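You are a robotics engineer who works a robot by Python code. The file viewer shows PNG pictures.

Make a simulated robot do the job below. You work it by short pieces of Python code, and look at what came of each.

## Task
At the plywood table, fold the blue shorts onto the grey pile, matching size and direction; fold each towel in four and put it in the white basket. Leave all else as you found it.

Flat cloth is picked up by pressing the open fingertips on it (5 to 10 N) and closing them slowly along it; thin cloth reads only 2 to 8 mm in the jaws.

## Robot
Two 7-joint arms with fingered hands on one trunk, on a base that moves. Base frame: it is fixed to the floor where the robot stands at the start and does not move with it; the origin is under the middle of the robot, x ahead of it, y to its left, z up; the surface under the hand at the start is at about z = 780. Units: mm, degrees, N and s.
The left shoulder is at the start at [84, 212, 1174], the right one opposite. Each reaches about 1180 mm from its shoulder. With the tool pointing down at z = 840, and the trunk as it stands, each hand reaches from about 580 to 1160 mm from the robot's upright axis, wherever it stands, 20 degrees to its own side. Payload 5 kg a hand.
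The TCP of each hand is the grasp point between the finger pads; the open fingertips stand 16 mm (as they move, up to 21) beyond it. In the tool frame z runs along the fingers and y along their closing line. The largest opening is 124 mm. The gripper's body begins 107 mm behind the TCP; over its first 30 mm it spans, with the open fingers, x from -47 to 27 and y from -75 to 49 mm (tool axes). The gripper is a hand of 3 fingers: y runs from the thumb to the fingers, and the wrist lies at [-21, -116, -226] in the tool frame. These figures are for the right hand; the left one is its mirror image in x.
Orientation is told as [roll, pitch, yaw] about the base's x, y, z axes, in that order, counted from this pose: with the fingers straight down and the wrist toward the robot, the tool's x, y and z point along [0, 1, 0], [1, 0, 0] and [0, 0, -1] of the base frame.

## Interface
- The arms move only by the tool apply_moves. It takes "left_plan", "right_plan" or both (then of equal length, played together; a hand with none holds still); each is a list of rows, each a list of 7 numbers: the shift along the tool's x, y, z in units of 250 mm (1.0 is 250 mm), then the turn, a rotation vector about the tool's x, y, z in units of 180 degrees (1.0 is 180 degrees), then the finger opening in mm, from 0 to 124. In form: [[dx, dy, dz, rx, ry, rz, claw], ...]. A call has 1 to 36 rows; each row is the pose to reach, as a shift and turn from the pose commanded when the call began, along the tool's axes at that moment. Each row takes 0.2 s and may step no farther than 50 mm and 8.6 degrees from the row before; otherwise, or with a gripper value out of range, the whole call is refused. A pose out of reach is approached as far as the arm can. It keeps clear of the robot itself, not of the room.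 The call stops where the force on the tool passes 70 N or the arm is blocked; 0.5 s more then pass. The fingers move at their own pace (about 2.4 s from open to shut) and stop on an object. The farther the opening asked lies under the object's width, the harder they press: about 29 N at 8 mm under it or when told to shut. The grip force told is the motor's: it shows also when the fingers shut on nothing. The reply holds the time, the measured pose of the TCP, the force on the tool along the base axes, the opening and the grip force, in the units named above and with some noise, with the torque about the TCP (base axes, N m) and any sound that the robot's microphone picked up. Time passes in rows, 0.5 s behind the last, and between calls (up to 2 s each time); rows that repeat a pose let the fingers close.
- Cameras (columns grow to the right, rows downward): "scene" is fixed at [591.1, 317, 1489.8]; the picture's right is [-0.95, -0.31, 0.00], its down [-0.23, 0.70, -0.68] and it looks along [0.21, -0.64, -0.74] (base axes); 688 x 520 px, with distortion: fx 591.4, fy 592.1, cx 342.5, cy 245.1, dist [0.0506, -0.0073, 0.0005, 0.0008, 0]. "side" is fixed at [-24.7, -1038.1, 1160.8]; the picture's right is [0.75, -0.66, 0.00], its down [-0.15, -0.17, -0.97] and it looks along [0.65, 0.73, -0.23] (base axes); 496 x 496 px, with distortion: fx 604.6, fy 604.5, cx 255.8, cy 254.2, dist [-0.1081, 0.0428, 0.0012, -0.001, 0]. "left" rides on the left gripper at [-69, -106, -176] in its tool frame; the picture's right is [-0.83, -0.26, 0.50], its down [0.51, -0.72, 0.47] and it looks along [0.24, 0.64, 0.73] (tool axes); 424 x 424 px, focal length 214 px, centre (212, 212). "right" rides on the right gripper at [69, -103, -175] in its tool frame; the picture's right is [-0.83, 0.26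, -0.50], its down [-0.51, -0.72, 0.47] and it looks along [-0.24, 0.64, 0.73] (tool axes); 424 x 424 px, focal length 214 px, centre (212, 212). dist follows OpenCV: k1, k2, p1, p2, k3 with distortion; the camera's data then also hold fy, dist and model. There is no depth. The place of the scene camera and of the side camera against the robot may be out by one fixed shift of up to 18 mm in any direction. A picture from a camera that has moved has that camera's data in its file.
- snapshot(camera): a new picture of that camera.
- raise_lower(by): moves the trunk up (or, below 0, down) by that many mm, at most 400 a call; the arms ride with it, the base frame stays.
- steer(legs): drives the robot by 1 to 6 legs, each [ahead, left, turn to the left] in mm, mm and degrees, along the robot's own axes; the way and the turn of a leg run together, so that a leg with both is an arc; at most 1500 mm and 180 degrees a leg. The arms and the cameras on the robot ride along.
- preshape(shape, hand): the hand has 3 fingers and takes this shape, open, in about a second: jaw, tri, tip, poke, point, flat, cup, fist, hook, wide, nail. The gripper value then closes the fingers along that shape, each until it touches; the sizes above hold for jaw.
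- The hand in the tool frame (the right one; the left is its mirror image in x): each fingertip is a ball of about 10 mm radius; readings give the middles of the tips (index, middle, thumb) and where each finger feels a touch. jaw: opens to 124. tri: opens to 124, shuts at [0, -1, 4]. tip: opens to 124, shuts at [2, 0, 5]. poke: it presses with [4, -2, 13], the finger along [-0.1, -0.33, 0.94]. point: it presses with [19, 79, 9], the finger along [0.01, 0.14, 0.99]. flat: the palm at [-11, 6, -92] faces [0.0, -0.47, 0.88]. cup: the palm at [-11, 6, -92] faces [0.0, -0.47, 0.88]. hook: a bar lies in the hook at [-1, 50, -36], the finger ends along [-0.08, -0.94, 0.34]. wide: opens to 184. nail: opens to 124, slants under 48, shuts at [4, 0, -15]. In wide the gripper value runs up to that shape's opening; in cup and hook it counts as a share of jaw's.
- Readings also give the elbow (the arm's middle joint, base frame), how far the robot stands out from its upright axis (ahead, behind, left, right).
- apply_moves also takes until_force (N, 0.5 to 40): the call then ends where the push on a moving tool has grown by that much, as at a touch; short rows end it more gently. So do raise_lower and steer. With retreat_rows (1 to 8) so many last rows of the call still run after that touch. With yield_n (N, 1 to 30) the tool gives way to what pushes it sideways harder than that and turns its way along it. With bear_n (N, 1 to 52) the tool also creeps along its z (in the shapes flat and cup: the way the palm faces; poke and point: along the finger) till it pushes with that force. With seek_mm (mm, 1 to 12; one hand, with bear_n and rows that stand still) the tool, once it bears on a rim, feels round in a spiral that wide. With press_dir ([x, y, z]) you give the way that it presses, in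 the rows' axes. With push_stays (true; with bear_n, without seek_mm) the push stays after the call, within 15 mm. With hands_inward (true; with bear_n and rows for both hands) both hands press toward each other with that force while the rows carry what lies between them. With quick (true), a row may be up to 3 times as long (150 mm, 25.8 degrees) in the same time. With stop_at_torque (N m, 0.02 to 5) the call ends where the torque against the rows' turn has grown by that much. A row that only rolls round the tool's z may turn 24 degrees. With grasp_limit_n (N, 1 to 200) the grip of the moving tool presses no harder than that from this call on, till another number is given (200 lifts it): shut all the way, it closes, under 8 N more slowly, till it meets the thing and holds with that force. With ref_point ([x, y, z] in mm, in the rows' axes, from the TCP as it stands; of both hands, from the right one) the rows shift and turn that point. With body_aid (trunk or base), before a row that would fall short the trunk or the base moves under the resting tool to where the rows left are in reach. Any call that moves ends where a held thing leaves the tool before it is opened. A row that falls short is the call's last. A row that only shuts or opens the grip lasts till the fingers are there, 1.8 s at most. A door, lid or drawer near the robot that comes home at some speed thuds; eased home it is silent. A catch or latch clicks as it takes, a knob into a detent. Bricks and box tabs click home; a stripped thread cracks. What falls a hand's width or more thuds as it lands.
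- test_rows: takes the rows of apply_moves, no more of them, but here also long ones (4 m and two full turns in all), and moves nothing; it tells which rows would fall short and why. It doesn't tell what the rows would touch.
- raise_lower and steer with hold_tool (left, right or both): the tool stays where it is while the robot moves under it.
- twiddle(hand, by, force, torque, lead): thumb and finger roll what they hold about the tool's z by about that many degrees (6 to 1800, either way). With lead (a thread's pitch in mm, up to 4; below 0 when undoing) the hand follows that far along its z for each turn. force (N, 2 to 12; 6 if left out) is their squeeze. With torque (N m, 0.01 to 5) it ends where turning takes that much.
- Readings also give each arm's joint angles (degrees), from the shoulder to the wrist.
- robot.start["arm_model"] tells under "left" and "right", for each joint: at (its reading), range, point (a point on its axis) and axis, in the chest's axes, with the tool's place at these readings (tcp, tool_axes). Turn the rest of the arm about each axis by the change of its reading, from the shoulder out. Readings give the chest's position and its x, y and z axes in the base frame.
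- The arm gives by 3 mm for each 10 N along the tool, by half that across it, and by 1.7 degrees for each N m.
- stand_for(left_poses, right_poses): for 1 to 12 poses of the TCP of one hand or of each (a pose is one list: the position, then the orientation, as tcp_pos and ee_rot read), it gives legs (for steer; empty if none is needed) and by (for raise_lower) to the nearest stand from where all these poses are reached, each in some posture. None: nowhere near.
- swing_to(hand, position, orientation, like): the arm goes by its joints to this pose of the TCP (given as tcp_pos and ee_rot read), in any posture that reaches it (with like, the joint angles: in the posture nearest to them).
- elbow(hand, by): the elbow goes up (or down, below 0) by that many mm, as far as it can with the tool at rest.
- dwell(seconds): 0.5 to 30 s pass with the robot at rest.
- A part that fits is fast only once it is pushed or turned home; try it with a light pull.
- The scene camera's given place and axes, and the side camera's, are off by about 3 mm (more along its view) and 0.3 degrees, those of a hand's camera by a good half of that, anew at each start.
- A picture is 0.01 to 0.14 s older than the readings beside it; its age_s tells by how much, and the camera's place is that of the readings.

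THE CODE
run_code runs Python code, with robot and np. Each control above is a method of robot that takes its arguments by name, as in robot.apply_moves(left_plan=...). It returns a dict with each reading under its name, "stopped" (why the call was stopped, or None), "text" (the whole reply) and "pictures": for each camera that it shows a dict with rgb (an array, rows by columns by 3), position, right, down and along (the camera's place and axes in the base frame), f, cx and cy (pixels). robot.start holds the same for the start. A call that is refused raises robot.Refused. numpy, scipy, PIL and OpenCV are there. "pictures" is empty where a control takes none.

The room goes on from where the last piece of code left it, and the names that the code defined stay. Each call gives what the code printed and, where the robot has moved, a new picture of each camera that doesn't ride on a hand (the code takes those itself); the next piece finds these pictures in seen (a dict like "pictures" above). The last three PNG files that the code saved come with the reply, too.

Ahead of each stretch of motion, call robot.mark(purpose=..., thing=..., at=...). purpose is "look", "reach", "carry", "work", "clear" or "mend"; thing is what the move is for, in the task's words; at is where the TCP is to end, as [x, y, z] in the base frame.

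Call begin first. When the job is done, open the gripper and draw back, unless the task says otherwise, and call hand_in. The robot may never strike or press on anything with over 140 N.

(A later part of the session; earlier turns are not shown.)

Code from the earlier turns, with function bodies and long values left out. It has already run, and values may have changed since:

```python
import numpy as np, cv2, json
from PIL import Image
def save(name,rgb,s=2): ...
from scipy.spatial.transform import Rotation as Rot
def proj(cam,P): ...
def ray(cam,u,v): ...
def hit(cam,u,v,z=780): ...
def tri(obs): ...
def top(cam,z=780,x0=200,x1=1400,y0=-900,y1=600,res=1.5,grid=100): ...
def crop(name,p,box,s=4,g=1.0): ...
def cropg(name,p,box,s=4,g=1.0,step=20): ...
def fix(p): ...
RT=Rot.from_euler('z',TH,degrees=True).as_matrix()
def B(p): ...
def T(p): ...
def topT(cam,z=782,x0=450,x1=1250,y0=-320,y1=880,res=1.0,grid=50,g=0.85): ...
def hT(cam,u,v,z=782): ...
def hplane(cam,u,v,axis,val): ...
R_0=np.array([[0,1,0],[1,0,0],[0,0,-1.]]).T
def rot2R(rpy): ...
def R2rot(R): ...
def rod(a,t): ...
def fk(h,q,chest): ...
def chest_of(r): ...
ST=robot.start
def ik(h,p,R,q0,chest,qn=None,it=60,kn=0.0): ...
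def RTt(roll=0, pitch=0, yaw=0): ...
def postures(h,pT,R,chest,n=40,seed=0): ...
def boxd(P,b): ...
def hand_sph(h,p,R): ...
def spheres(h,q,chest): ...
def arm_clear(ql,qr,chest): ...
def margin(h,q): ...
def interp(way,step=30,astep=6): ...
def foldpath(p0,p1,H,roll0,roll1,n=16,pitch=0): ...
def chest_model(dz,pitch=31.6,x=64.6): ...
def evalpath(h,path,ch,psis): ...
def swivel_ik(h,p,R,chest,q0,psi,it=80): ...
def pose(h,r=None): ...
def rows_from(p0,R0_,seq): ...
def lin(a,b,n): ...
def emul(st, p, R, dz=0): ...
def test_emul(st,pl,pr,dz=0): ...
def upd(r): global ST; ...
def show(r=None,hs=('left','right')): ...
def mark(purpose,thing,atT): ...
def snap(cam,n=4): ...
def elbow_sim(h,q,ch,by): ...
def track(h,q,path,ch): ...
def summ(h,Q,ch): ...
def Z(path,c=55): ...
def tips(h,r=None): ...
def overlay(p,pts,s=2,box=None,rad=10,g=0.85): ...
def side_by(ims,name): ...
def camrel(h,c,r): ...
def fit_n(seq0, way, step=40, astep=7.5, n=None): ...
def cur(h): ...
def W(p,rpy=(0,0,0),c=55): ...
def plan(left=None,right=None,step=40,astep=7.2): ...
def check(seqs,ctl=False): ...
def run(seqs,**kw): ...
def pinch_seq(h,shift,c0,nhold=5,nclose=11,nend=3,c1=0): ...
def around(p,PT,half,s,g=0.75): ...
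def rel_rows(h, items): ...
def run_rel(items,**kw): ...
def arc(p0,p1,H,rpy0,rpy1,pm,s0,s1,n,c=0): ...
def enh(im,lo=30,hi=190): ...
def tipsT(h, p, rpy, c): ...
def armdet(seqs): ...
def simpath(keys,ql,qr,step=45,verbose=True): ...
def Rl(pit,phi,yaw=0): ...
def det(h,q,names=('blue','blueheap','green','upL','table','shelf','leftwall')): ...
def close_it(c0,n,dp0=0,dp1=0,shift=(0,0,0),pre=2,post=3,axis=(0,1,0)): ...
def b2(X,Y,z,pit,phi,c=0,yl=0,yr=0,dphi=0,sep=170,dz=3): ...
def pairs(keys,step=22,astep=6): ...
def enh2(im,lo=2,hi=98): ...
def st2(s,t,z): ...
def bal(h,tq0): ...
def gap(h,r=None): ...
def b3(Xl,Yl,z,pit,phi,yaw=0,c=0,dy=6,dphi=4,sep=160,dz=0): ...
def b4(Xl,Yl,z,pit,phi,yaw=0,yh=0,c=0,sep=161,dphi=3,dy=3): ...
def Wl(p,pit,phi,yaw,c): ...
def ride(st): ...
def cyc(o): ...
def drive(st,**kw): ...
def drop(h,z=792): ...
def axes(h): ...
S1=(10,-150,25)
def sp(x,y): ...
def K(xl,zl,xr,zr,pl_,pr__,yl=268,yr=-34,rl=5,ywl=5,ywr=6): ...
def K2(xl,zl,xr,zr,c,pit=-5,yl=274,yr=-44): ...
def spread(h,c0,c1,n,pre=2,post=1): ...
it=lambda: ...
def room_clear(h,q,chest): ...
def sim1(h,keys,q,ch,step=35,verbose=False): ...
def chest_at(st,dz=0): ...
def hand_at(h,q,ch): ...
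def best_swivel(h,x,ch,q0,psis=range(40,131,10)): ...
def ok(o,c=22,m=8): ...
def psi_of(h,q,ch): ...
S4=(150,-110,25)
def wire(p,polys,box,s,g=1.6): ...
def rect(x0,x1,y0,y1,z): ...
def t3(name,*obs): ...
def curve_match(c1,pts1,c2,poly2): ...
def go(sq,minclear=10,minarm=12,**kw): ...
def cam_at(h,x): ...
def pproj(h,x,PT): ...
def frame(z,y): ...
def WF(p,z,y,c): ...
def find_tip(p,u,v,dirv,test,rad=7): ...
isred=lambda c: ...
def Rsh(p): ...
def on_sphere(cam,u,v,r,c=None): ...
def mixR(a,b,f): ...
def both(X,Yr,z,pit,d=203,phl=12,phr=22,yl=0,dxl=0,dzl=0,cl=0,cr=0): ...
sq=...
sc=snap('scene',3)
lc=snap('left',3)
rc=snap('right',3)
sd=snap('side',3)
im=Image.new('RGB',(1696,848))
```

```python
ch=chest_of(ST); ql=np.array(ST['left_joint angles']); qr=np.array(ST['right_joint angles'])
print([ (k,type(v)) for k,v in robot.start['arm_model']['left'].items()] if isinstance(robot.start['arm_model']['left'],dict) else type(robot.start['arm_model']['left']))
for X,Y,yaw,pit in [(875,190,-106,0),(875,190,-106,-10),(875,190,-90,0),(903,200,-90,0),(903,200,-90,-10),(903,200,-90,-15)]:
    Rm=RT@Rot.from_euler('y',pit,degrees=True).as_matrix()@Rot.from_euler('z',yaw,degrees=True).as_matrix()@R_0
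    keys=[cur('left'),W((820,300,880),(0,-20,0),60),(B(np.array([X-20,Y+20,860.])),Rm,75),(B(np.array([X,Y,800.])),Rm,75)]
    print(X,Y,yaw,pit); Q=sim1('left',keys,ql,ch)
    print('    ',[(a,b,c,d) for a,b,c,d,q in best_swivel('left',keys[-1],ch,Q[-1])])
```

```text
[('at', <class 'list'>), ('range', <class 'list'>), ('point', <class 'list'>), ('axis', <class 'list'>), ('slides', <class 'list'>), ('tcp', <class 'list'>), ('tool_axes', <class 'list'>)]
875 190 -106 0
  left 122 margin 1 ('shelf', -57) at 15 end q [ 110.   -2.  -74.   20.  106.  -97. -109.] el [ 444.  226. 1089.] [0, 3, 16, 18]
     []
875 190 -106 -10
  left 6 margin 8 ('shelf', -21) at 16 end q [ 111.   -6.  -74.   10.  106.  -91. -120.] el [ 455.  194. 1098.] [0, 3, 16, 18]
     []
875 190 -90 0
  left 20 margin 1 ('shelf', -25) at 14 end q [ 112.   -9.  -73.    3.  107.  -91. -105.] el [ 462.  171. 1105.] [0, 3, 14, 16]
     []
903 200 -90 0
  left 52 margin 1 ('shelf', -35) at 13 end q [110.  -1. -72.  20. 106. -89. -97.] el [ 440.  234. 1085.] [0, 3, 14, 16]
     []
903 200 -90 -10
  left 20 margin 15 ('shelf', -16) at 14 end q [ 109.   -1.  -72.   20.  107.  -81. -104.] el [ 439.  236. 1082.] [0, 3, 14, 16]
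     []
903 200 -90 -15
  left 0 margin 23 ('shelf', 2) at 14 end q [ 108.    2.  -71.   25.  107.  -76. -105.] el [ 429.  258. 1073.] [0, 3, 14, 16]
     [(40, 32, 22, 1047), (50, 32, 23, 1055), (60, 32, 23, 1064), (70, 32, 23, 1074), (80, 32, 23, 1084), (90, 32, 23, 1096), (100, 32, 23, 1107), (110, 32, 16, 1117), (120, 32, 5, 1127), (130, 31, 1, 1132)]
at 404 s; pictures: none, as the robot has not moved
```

```python
print(S1,S4)
def Wp(p,yaw,pit,c,lean=0):
    return (B(np.array(p,float)),RT@Rot.from_euler('y',pit,degrees=True).as_matrix()@Rot.from_euler('z',yaw,degrees=True).as_matrix()@Rot.from_euler('y',lean,degrees=True).as_matrix()@R_0,c)
for st in [(170,0,0),(170,-50,0),(150,-80,10),(150,-110,25)]:
    c5=chest_at(st,0); print('stance',st)
    for (X,Y,yaw) in [(875,190,-106),(903,200,-90),(800,190,-90)]:
        x=Wp((X,Y,800),yaw,0,75)
        q0=np.array([90,30,-60,80,90,-90,-80.])
        print('  L',X,Y,yaw,[(a,b,c,d) for a,b,c,d,q in best_swivel('left',x,c5,q0,range(20,111,15))])
    for (X,Y,yaw) in [(800,-50,74),(875,-45,90),(770,-50,90)]:
        x=Wp((X,Y,800),yaw,0,75)
        q0=np.array([90,30,-60,80,90,-90,-80.])
        print('  R',X,Y,yaw,[(a,b,c,d) for a,b,c,d,q in best_swivel('right',x,c5,q0,range(20,111,15))])
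```

```text
(10, -150, 25) (150, -110, 25)
stance (170, 0, 0)
  L 875 190 -106 [(20, -52, 1, 829), (35, -57, 7, 851), (50, -5, 18, 903), (65, 20, 29, 969), (80, 20, 40, 1043), (95, 20, 43, 1120), (110, 11, 29, 1196)]
  L 903 200 -90 [(20, -33, 4, 815), (35, -57, 15, 851), (50, -5, 25, 903), (65, 20, 37, 969), (80, 20, 48, 1043), (95, 20, 47, 1120), (110, 16, 29, 1196)]
  L 800 190 -90 [(20, -20, 1, 771), (35, -47, 13, 812), (50, -30, 25, 873), (65, 45, 35, 948), (80, 1, 35, 1033), (95, 3, 35, 1122), (110, 24, 24, 1209)]
  R 800 -50 74 [(20, -29, 13, 759), (35, 39, 24, 802), (50, 80, 29, 864), (65, 80, 29, 942), (80, 80, 29, 1030), (95, 80, 29, 1122), (110, 80, 26, 1213)]
  R 875 -45 90 [(20, -41, 10, 800), (35, 21, 21, 838), (50, 21, 32, 893), (65, 21, 43, 962), (80, 21, 47, 1040), (95, 21, 47, 1121), (110, 21, 30, 1201)]
  R 770 -50 90 [(20, -28, 7, 760), (35, 38, 19, 803), (50, 79, 30, 865), (65, 79, 30, 942), (80, 79, 30, 1030), (95, 79, 30, 1122), (110, 79, 27, 1212)]
stance (170, -50, 0)
  L 875 190 -106 [(20, -35, 1, 840), (35, -50, 5, 854), (50, -2, 15, 906), (65, 20, 26, 971), (80, 20, 37, 1044), (95, 20, 42, 1120), (110, 16, 29, 1195)]
  L 903 200 -90 [(20, -28, 2, 820), (35, -53, 12, 855), (50, -1, 23, 907), (65, 20, 34, 971), (80, 20, 45, 1044), (95, 20, 45, 1120), (110, 18, 28, 1195)]
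  L 800 190 -90 [(20, -12, 1, 781), (35, -43, 11, 816), (50, -25, 23, 875), (65, 47, 35, 950), (80, 15, 36, 1034), (95, 9, 36, 1122), (110, 28, 22, 1208)]
  R 800 -50 74 [(20, -16, 15, 761), (35, 50, 25, 804), (50, 80, 30, 866), (65, 80, 30, 943), (80, 80, 30, 1031), (95, 80, 30, 1122), (110, 80, 28, 1212)]
  R 875 -45 90 [(20, -18, 12, 803), (35, 21, 22, 840), (50, 21, 33, 895), (65, 21, 45, 963), (80, 21, 48, 1040), (95, 21, 48, 1121), (110, 21, 31, 1200)]
  R 770 -50 90 [(20, -16, 9, 762), (35, 50, 21, 804), (50, 79, 31, 866), (65, 79, 31, 944), (80, 79, 31, 1031), (95, 79, 31, 1122), (110, 79, 28, 1212)]
stance (150, -80, 10)
  L 875 190 -106 [(20, 3, 1, 869), (35, -8, 5, 885), (50, 20, 15, 930), (65, 20, 25, 987), (80, 20, 34, 1051), (95, 20, 40, 1118), (110, 20, 26, 1183)]
  L 903 200 -90 [(20, 7, 4, 855), (35, -12, 13, 886), (50, 20, 23, 931), (65, 20, 33, 987), (80, 20, 42, 1051), (95, 20, 41, 1118), (110, 20, 26, 1183)]
  L 800 190 -90 [(20, 5, 1, 802), (35, -19, 11, 837), (50, 4, 23, 892), (65, 56, 34, 961), (80, 5, 46, 1040), (95, -9, 46, 1121), (110, 13, 28, 1201)]
  R 800 -50 74 [(20, -13, 15, 757), (35, 51, 25, 800), (50, 80, 28, 863), (65, 80, 28, 941), (80, 80, 28, 1030), (95, 80, 28, 1122), (110, 80, 25, 1213)]
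  R 875 -45 90 [(20, -12, 12, 796), (35, 21, 23, 835), (50, 21, 34, 890), (65, 21, 45, 960), (80, 21, 45, 1039), (95, 21, 45, 1121), (110, 21, 29, 1202)]
  R 770 -50 90 [(20, -13, 10, 758), (35, 50, 21, 801), (50, 79, 29, 863), (65, 79, 29, 941), (80, 79, 29, 1030), (95, 79, 29, 1122), (110, 79, 26, 1213)]
stance (150, -110, 25)
  L 875 190 -106 [(20, 20, 1, 909), (35, 20, 6, 926), (50, 20, 14, 963), (65, 20, 22, 1008), (80, 20, 30, 1060), (95, 20, 37, 1114), (110, 20, 24, 1167)]
  L 903 200 -90 [(20, 20, 7, 903), (35, 20, 15, 928), (50, 20, 23, 964), (65, 20, 31, 1009), (80, 20, 38, 1060), (95, 20, 38, 1114), (110, 20, 23, 1166)]
  L 800 190 -90 [(20, 30, 2, 831), (35, 15, 12, 865), (50, 37, 22, 915), (65, 56, 33, 976), (80, 25, 43, 1046), (95, 6, 43, 1119), (110, 24, 28, 1191)]
  R 800 -50 74 [(20, -16, 13, 744), (35, 46, 21, 788), (50, 80, 21, 853), (65, 80, 21, 934), (80, 80, 21, 1026), (95, 80, 21, 1122), (110, 80, 17, 1216)]
  R 875 -45 90 [(20, -10, 11, 777), (35, 21, 22, 818), (50, 21, 33, 877), (65, 21, 37, 951), (80, 21, 37, 1035), (95, 21, 37, 1122), (110, 21, 23, 1208)]
  R 770 -50 90 [(20, -17, 8, 745), (35, 46, 20, 789), (50, 79, 22, 854), (65, 79, 22, 935), (80, 79, 22, 1026), (95, 79, 22, 1122), (110, 79, 17, 1216)]
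at 404 s; pictures: none, as the robot has not moved
```

```python
def ply(BL,ang):
    d=np.array([np.cos(np.radians(ang)),np.sin(np.radians(ang))]); e=np.array([d[1],-d[0]])
    return lambda a,b,z: np.r_[np.array(BL,float)+a*d+b*e,z]
PF=ply((840,326),-16)
def bothP(aL,aR,zL,zR,pit,phl=10,phr=20,bL=27,bR=230,yaw=-16,cl=0,cr=0): return (Wl(PF(aL,bL,zL),pit,phl,yaw,cl),Wl(PF(aR,bR,zR),pit,phr,yaw,cr))
ch=chest_of(ST); ql=np.array(ST['left_joint angles']); qr=np.array(ST['right_joint angles'])
keys=[(cur('left'),cur('right')),bothP(152,142,903,903,-24),bothP(100,88,895,895,-28),bothP(55,43,860,862,-33),bothP(25,13,815,822,-37,phr=15)]
QL,QR=simpath(keys,ql,qr,step=20)
sq=pairs(keys[1:2],step=9,astep=3)
mark('work','red towel',PF(152,27,903))
r=go(sq)
sc=snap('scene',3); lc=snap('left',3); rc=snap('right',3); sd=snap('side',3)
im=Image.new('RGB',(1696,848)); im.paste(cropg(None,lc,(0,0,424,424),2,0.7,40),(0,0)); im.paste(cropg(None,rc,(0,0,424,424),2,0.7,40),(848,0)); im.save('c.png')
cropg('a.png',sd,(270,200,470,430),4,0.7,20); cropg('b.png',sc,(180,100,520,340),4,0.7,20)
```

```text
L 0 margin 42 ('pile', 18) at 8 end q [ 84.  34. -62.  84.  31. -19.  21.] el [200. 438. 935.]
 R 0 margin 19 ('table', 22) at 8 end q [ 72.  27. -61. 108. -27. -96.  91.] el [ 527. -350.  850.]
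 arms 33 keys [0, 2, 4, 6, 8]
    [937. 288. 903.] [ 317.  396. 1016.] ('shelf', 72) [ 577. -403.  928.] ('shelf', 81) [ 81.  35. -48.  98.   8. -67.  75.]
    [979. 258. 903.] [ 348.  377. 1051.] ('shelf', 59) [ 570. -376.  908.] ('table', 91) [ 79.  32. -48. 102.  -3. -85.  85.]
    [929. 272. 895.] [ 294.  421. 1024.] ('upL', 66) [ 558. -373.  891.] ('table', 75) [ 77.  31. -51. 107. -10. -90.  87.]
    [885. 285. 860.] [240. 440. 979.] ('pile', 69) [ 540. -371.  868.] ('table', 46) [ 74.  30. -56. 110. -20. -92.  91.]
    [857. 293. 815.] [200. 438. 935.] ('pile', 18) [ 527. -350.  850.] ('table', 22) [ 72.  27. -61. 108. -27. -96.  91.]
left 6 err 0 margin 42 ('shelf', 59) at 5 end q [105.  19. -71.  62.  57. -33.   5.] el [ 348.  377. 1049.]
right 6 err 0 margin 30 ('shelf', 82) at 0 end q [ 79.  32. -48. 102.  -3. -85.  85.] el [ 570. -376.  909.]
arms 42
t 405.5 stopped None base [-79.5, -127.8, -9.7] chest [-13.3, -141.9, 1184.8]
  left T [978.1 258.3 902.9] rpy [ 10.4 -23.8 -15.9] F [-0.2 -2.2 -0.8] w 0.0 g 28.6 el [ 348.  377. 1049.] q [105.  19. -72.  62.  56. -33.   5.] ('shelf', 59)
  right T [913.2  65.3 903.1] rpy [ 20.2 -24.1 -16.2] F [ 0.9  2.1 -0.3] w 0.0 g 28.8 el [ 570. -376.  909.] q [ 79.  32. -48. 102.  -3. -85.  85.] ('shelf', 91)
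  extra {"left joints allow a turn about the tool's z of": [60.0, -70.0], "right joints allow a turn about the tool's z of": [110.0, -260.0]}
at 406 s; pictures: scene, side, c.png, a.png, b.png
```

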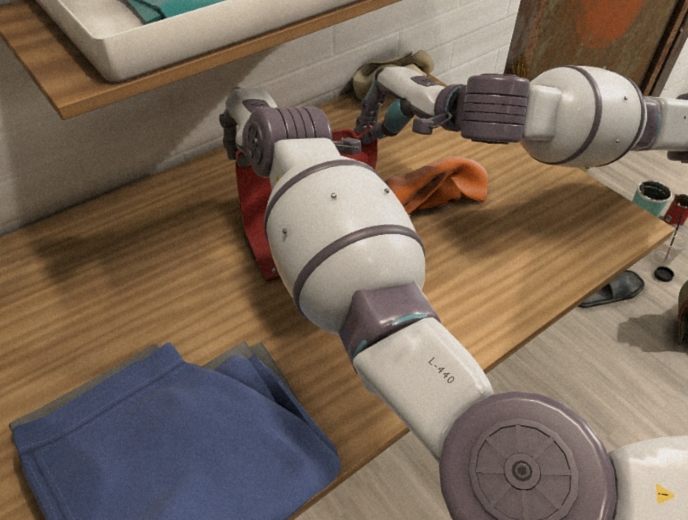

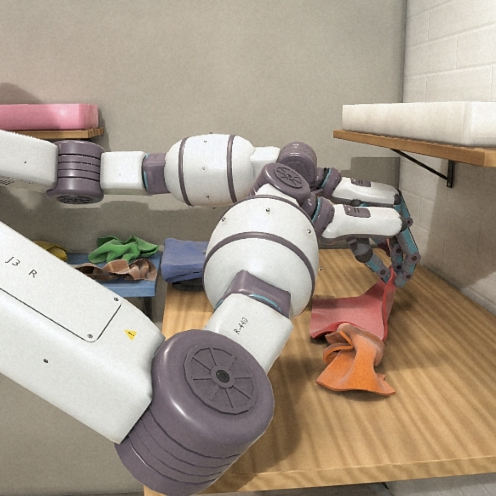

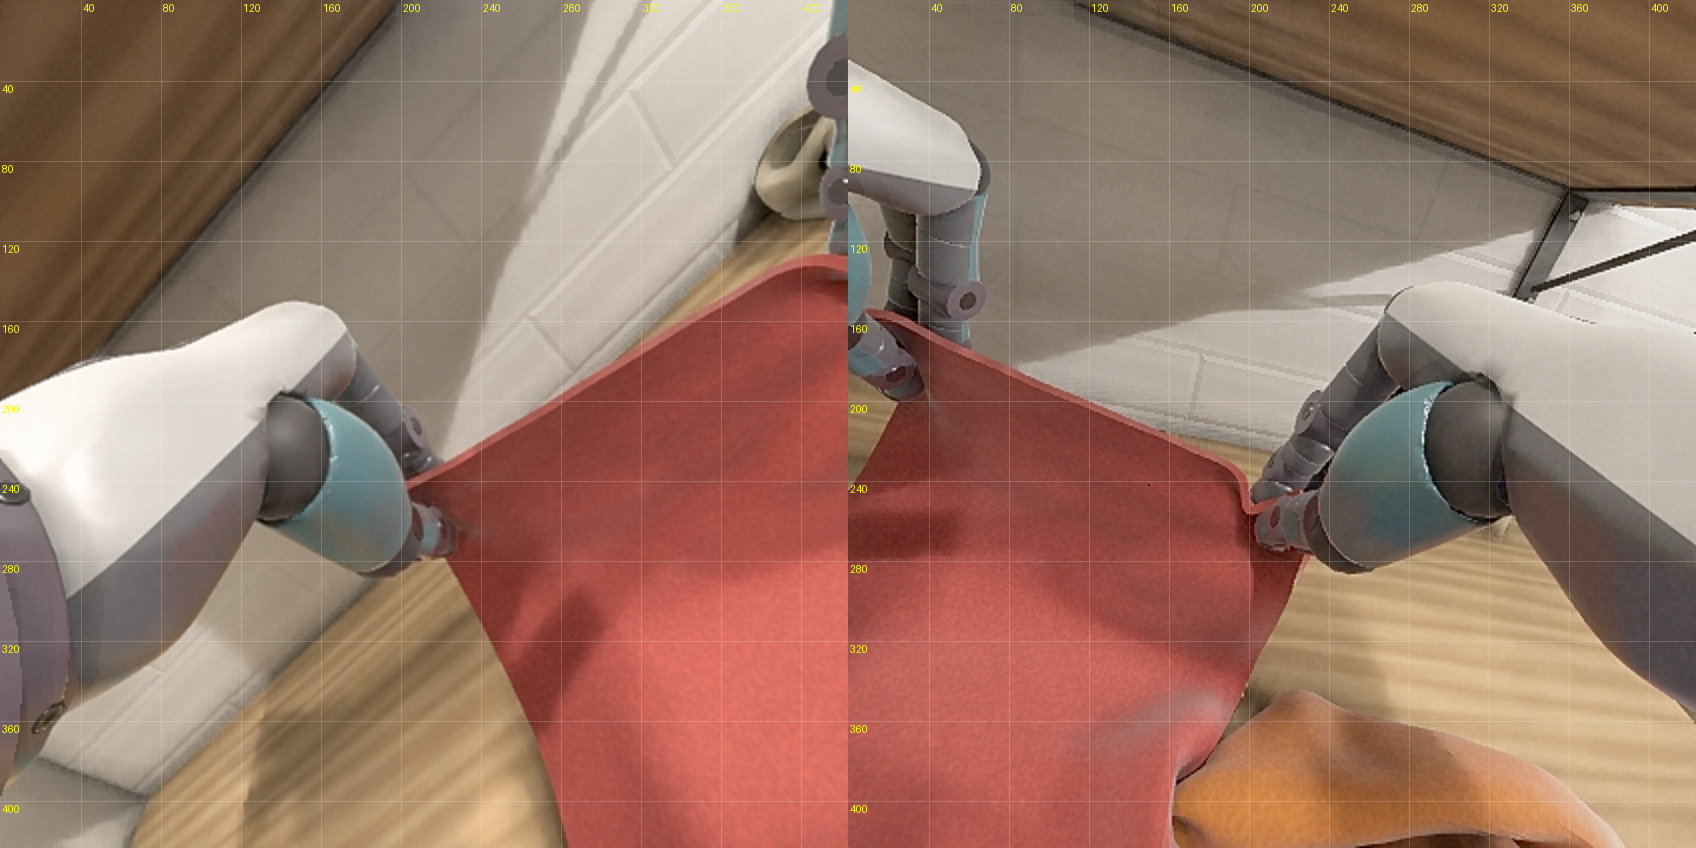

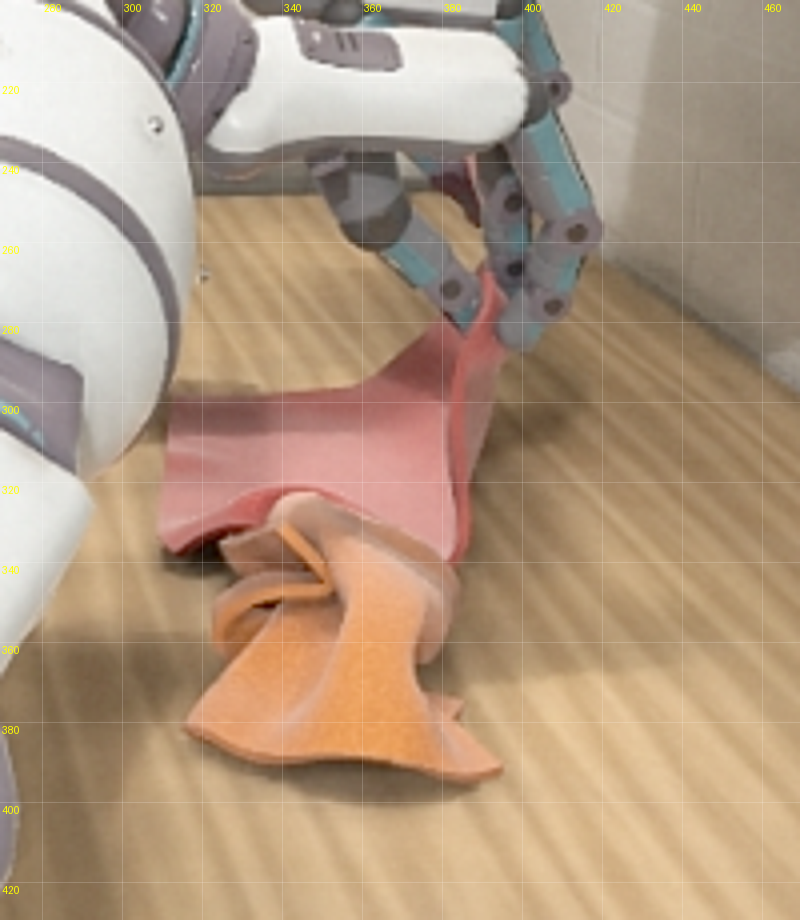

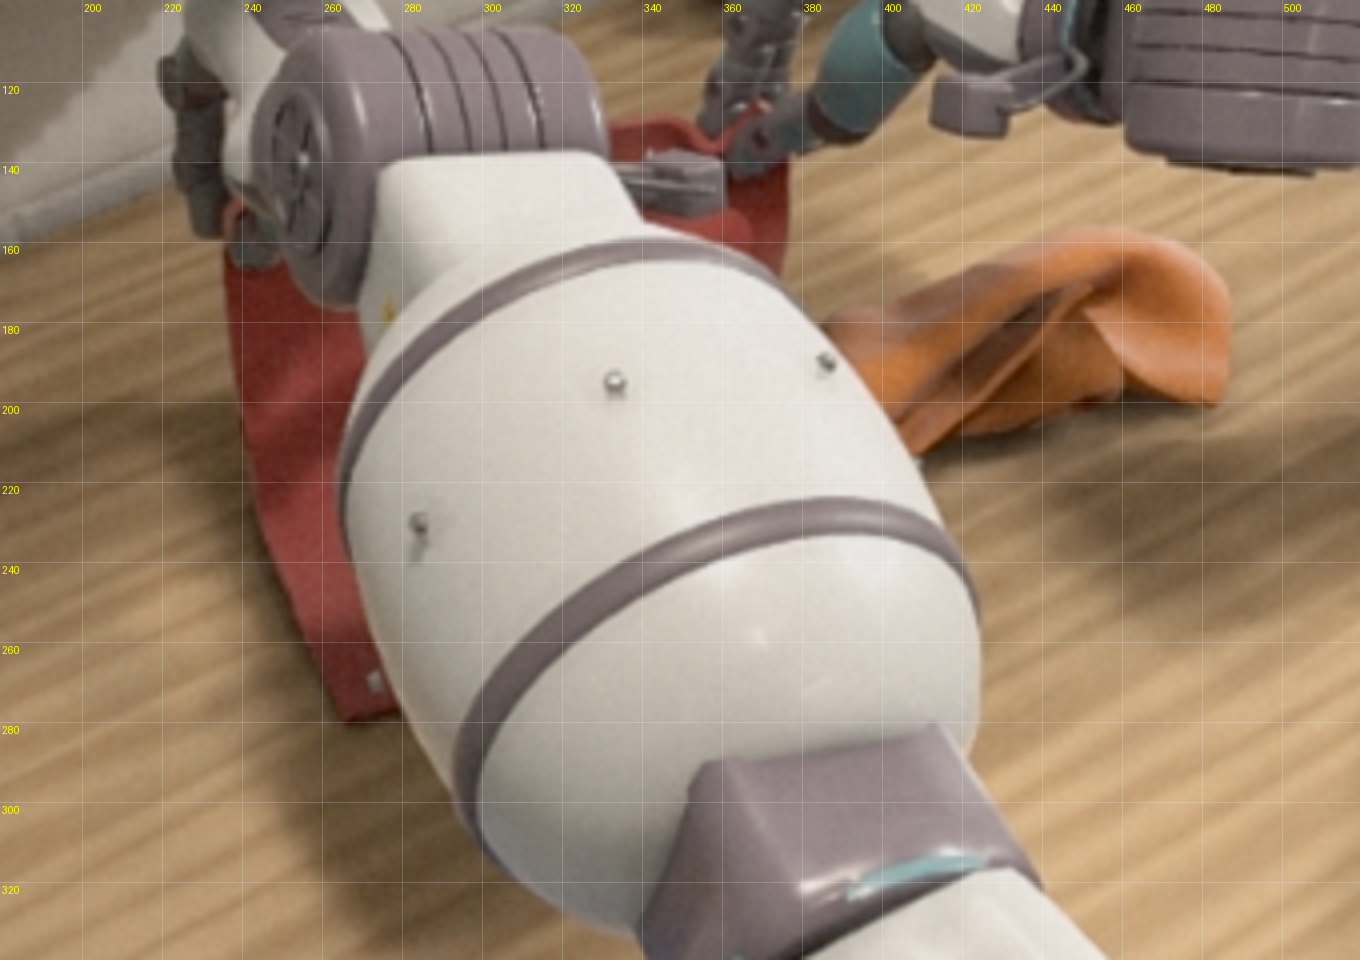

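```python
sq=pairs([bothP(105,93,897,897,-28),bothP(62,50,868,870,-33),bothP(38,27,840,843,-36,phr=17)],step=13,astep=3)
mark('work','red towel',PF(38,27,840))
r=go(sq)
sc=snap('scene',3); lc=snap('left',3); rc=snap('right',3); sd=snap('side',3)
im=Image.new('RGB',(1696,848)); im.paste(cropg(None,lc,(0,0,424,424),2,0.7,40),(0,0)); im.paste(cropg(None,rc,(0,0,424,424),2,0.7,40),(848,0)); im.save('c.png')
cropg('a.png',sd,(270,230,430,410),5,0.7,20); cropg('b.png',sc,(200,120,500,340),4,0.7,20)
```

```text
left 11 err 0 margin 44 ('pile', 42) at 10 end q [ 87.  33. -62.  84.  34. -22.  19.] el [216. 438. 950.]
right 11 err 0 margin 20 ('table', 35) at 10 end q [ 73.  28. -60. 109. -25. -95.  91.] el [ 535. -359.  860.]
arms 38
t 408.4 stopped None base [-79.5, -127.8, -9.7] chest [-13.3, -141.8, 1184.8]
  left T [868.5 289.5 840.5] rpy [  9.9 -36.1 -15.9] F [ 0.3 -3.  -0.3] w 0.0 g 29.5 el [215. 437. 949.] q [ 87.  33. -62.  84.  34. -22.  19.] ('pile', 42)
  right T [802.3  97.5 843.8] rpy [ 17.1 -36.  -16. ] F [0.9 2.9 0. ] w 0.0 g 29.6 el [ 533. -359.  859.] q [ 73.  28. -59. 109. -25. -94.  91.] ('table', 35)
  extra {"left joints allow a turn about the tool's z of": [10.0, -50.0], "right joints allow a turn about the tool's z of": [110.0, -320.0]}
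at 409 s; pictures: scene, side, c.png, a.png, b.png
```

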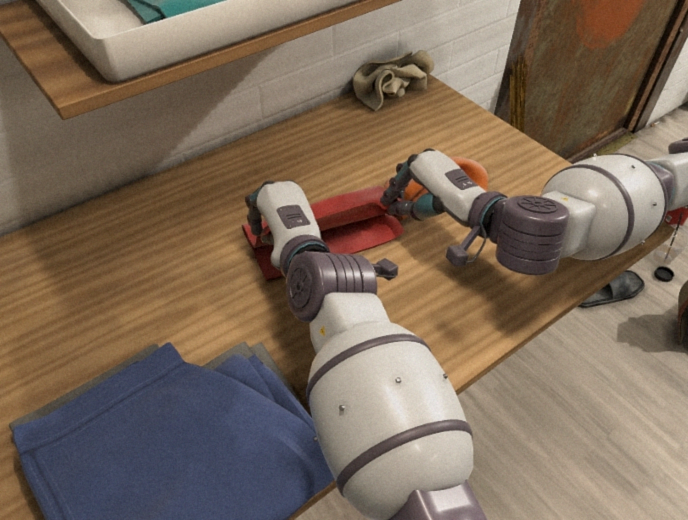

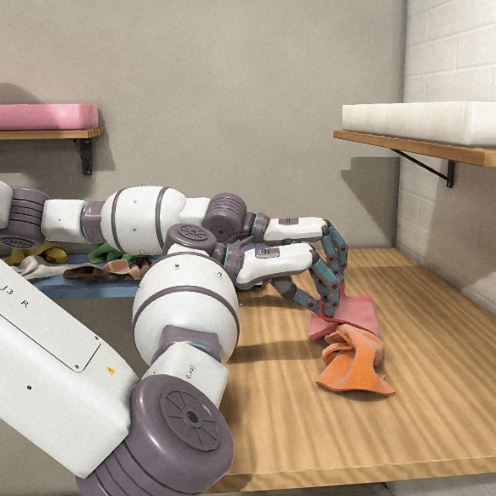

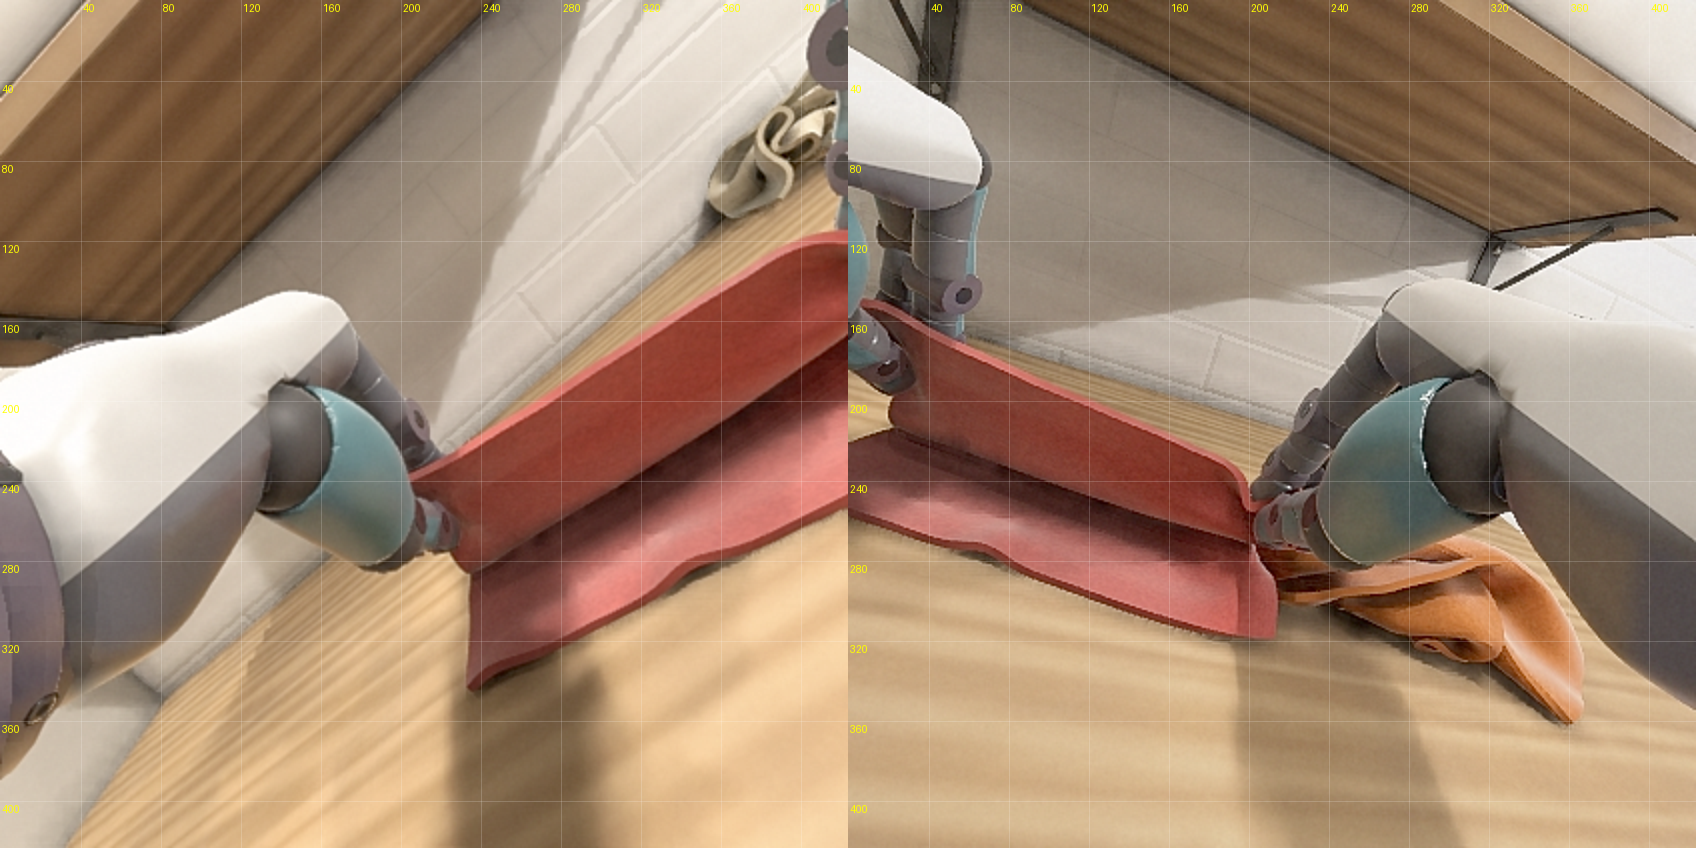

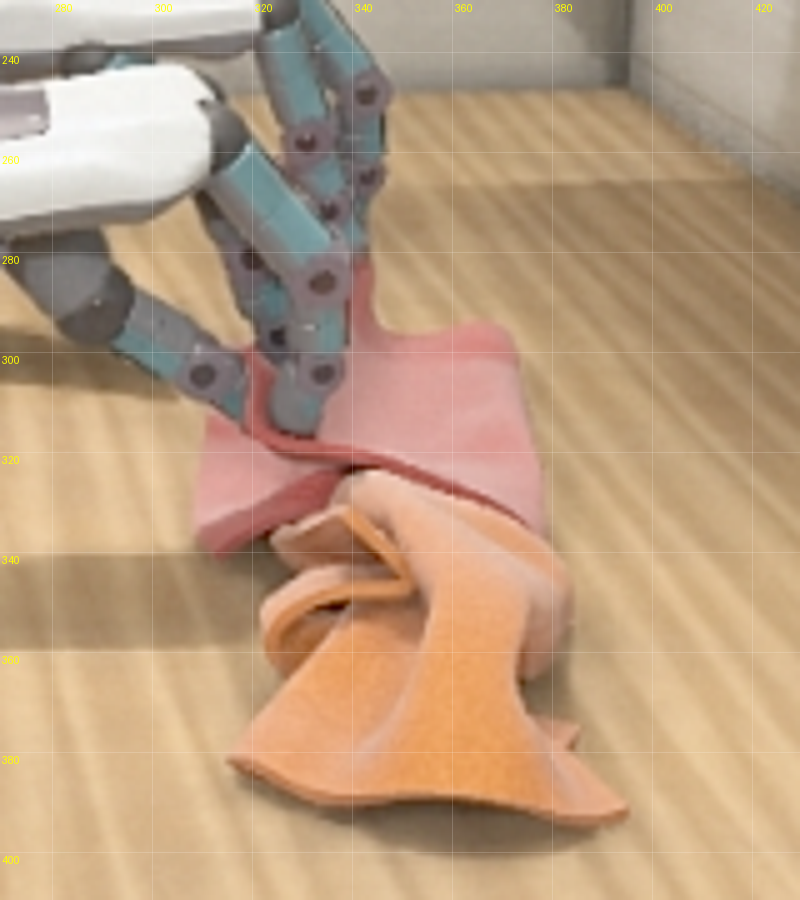

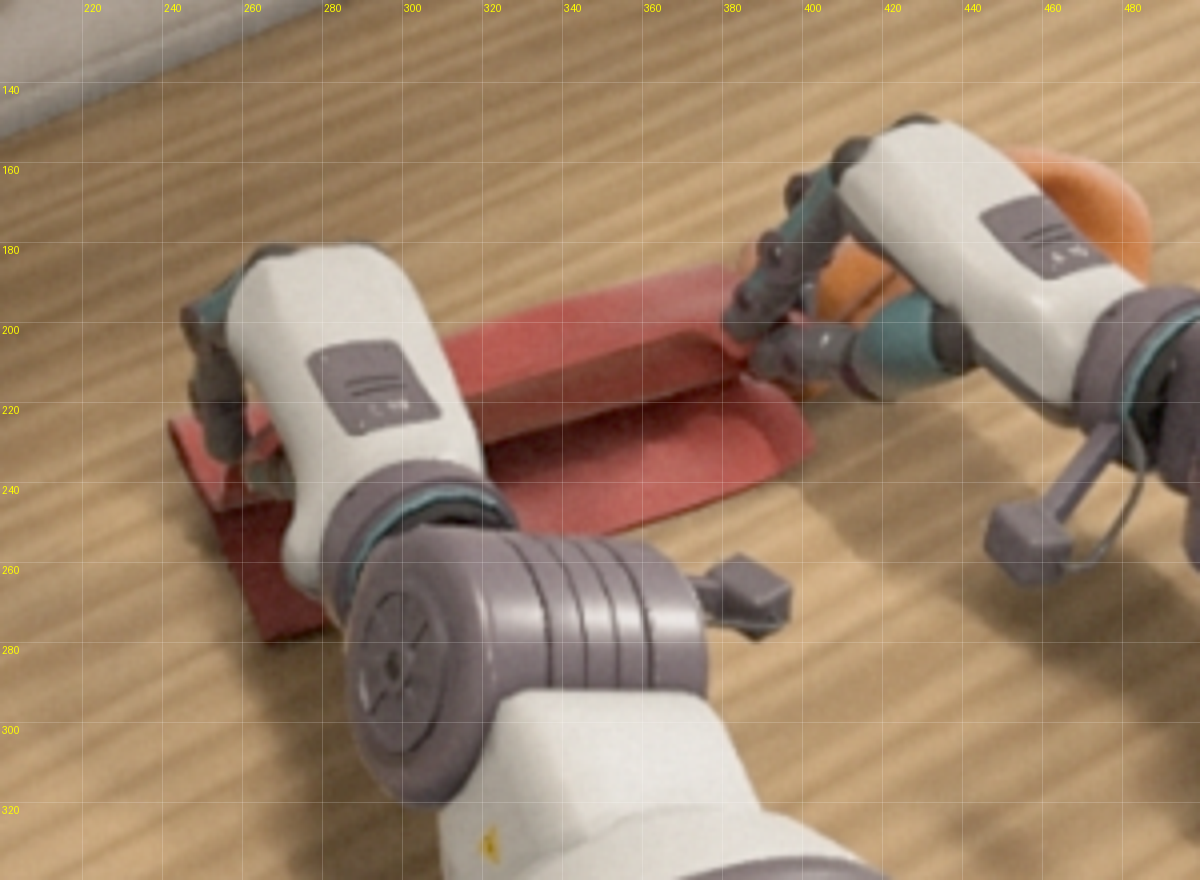

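```python
def ab(p,BL=(840,326),ang=-16):
    d=np.array([np.cos(np.radians(ang)),np.sin(np.radians(ang))]); e=np.array([d[1],-d[0]]); q=np.array(p[:2])-BL; return np.round([q@d,q@e,p[2]])
print('BL lc',ab(hT(lc,234,344,783)),'sc',ab(hT(sc,266,280,784)))
print('hem lc',[ab(hT(lc,u,v,783)) for u,v in [(280,322),(320,301),(380,270),(420,253)]])
print('hem rc',[ab(hT(rc,u,v,783)) for u,v in [(2,258),(40,271),(100,292),(160,312),(200,319),(212,318)]],'sc',ab(hT(sc,402,232,788)))
print('left edge lc',ab(hT(lc,235,290,784)))
print('fold sc',[ab(hT(sc,u,v,800)) for u,v in [(242,226),(310,203),(345,193),(380,186)]])
print('fold sd',ab(hplane(sd,372,300,1,290)),ab(hplane(sd,378,337,1,55)))
print('bend',ab(t3('bendL',(sc,254,247),(lc,233,286))), 'top edge mid',ab(t3('te',(sc,345,210),(rc,128,207))))
print(ab(T(pose('left')[0])),ab(T(pose('right')[0])))
cropg('a.png',sc,(230,175,420,290),6,0.6,10)
```

```text
BL lc [-16.   7. 783.] sc [ -3.  -4. 784.]
hem lc [array([-16.,  54., 783.]), array([-14.,  88., 783.]), array([-12., 132., 783.]), array([-13., 155., 783.])]
hem rc [array([ -6.,  53., 783.]), array([ -5.,  87., 783.]), array([ -4., 142., 783.]), array([ -1., 198., 783.]), array([  8., 235., 783.]), array([ 15., 247., 783.])] sc [ 11. 237. 788.]
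left edge lc [ 51.   3. 784.]
fold sc [array([109., -11., 800.]), array([121., 112., 800.]), array([123., 178., 800.]), array([118., 242., 800.])]
fold sd [117.   4. 787.] [121. 247. 799.]
bendL [908. 310. 782.] [[np.float64(-0.3), np.float64(1.9)], [np.float64(-0.1), np.float64(-2.6)]]
te [825. 187. 859.] [[np.float64(-0.6), np.float64(1.6)], [np.float64(2.5), np.float64(-1.4)]]
bend [ 70.  -4. 782.] top edge mid [ 24. 138. 859.]
[ 37.  27. 840.] [ 27. 230. 844.]
at 409 s; pictures: a.png
```

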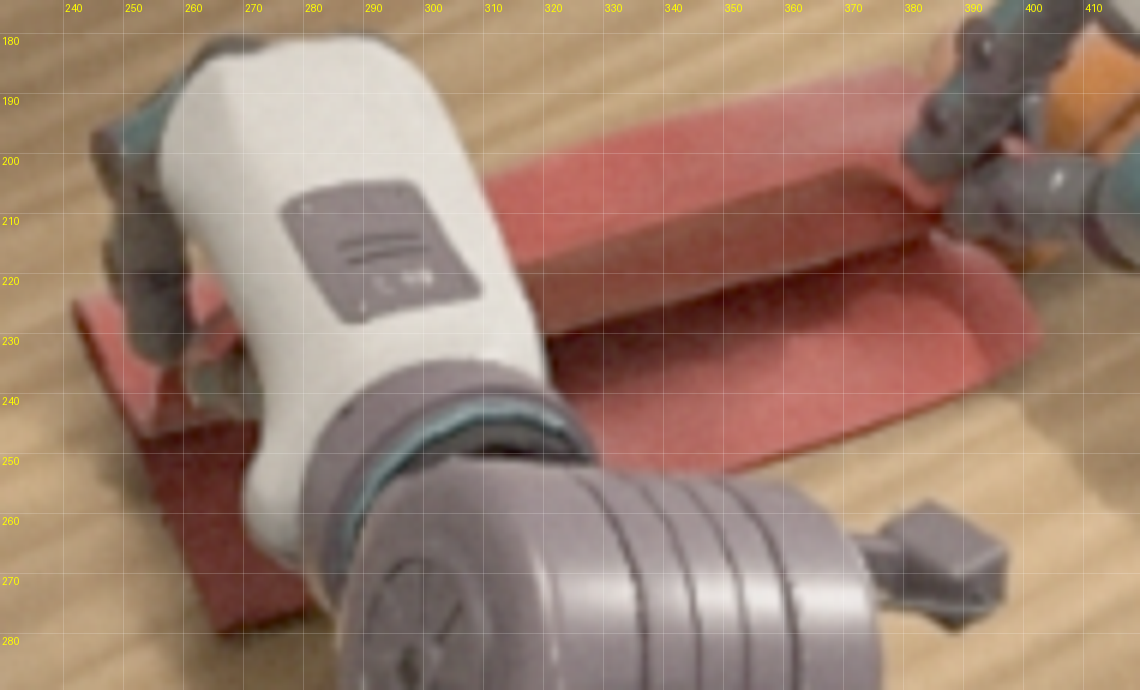

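```python
sq=pairs([bothP(24,24,826,836,-37,phr=16,bR=229),bothP(14,22,815,831,-38,phr=16,bR=229),bothP(10,18,817,833,-38,phr=16,bR=229,cl=26,cr=26)],step=8,astep=3)
for h in sq: sq[h]+= [sq[h][-1]]*1
mark('work','red towel',PF(14,27,815))
r=go(sq)
sc=snap('scene',3); lc=snap('left',3); rc=snap('right',3); sd=snap('side',3)
im=Image.new('RGB',(1696,848)); im.paste(cropg(None,lc,(0,0,424,424),2,0.7,40),(0,0)); im.paste(cropg(None,rc,(0,0,424,424),2,0.7,40),(848,0)); im.save('c.png')
cropg('a.png',sd,(270,230,430,410),5,0.7,20); cropg('b.png',sc,(200,120,500,340),4,0.7,20)
```

```text
left 9 err 0 margin 57 ('pile', 14) at 4 end q [ 82.  35. -59.  86.  31. -19.  20.] el [183. 440. 926.]
right 9 err 0 margin 20 ('table', 27) at 4 end q [ 73.  27. -61. 108. -28. -95.  91.] el [ 530. -353.  854.]
arms 33
t 410.8 stopped None base [-79.5, -127.8, -9.7] chest [-13.3, -141.9, 1184.8]
  left T [843.  297.9 816.3] rpy [  9.7 -37.8 -16. ] F [ 1.  -0.  -0.2] w 25.2 g 0.1 el [185. 442. 929.] q [ 82.  35. -60.  86.  32. -18.  20.] ('pile', 16)
  right T [794.6 100.2 832.8] rpy [ 16.2 -37.9 -16.2] F [-0.1 -0.1 -0.5] w 25.9 g 0.1 el [ 529. -354.  852.] q [ 72.  27. -61. 108. -28. -95.  91.] ('table', 25)
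  extra {"left joints allow a turn about the tool's z of": [10.0, -50.0], "right joints allow a turn about the tool's z of": [110.0, -320.0]}
at 411 s; pictures: scene, side, c.png, a.png, b.png
```

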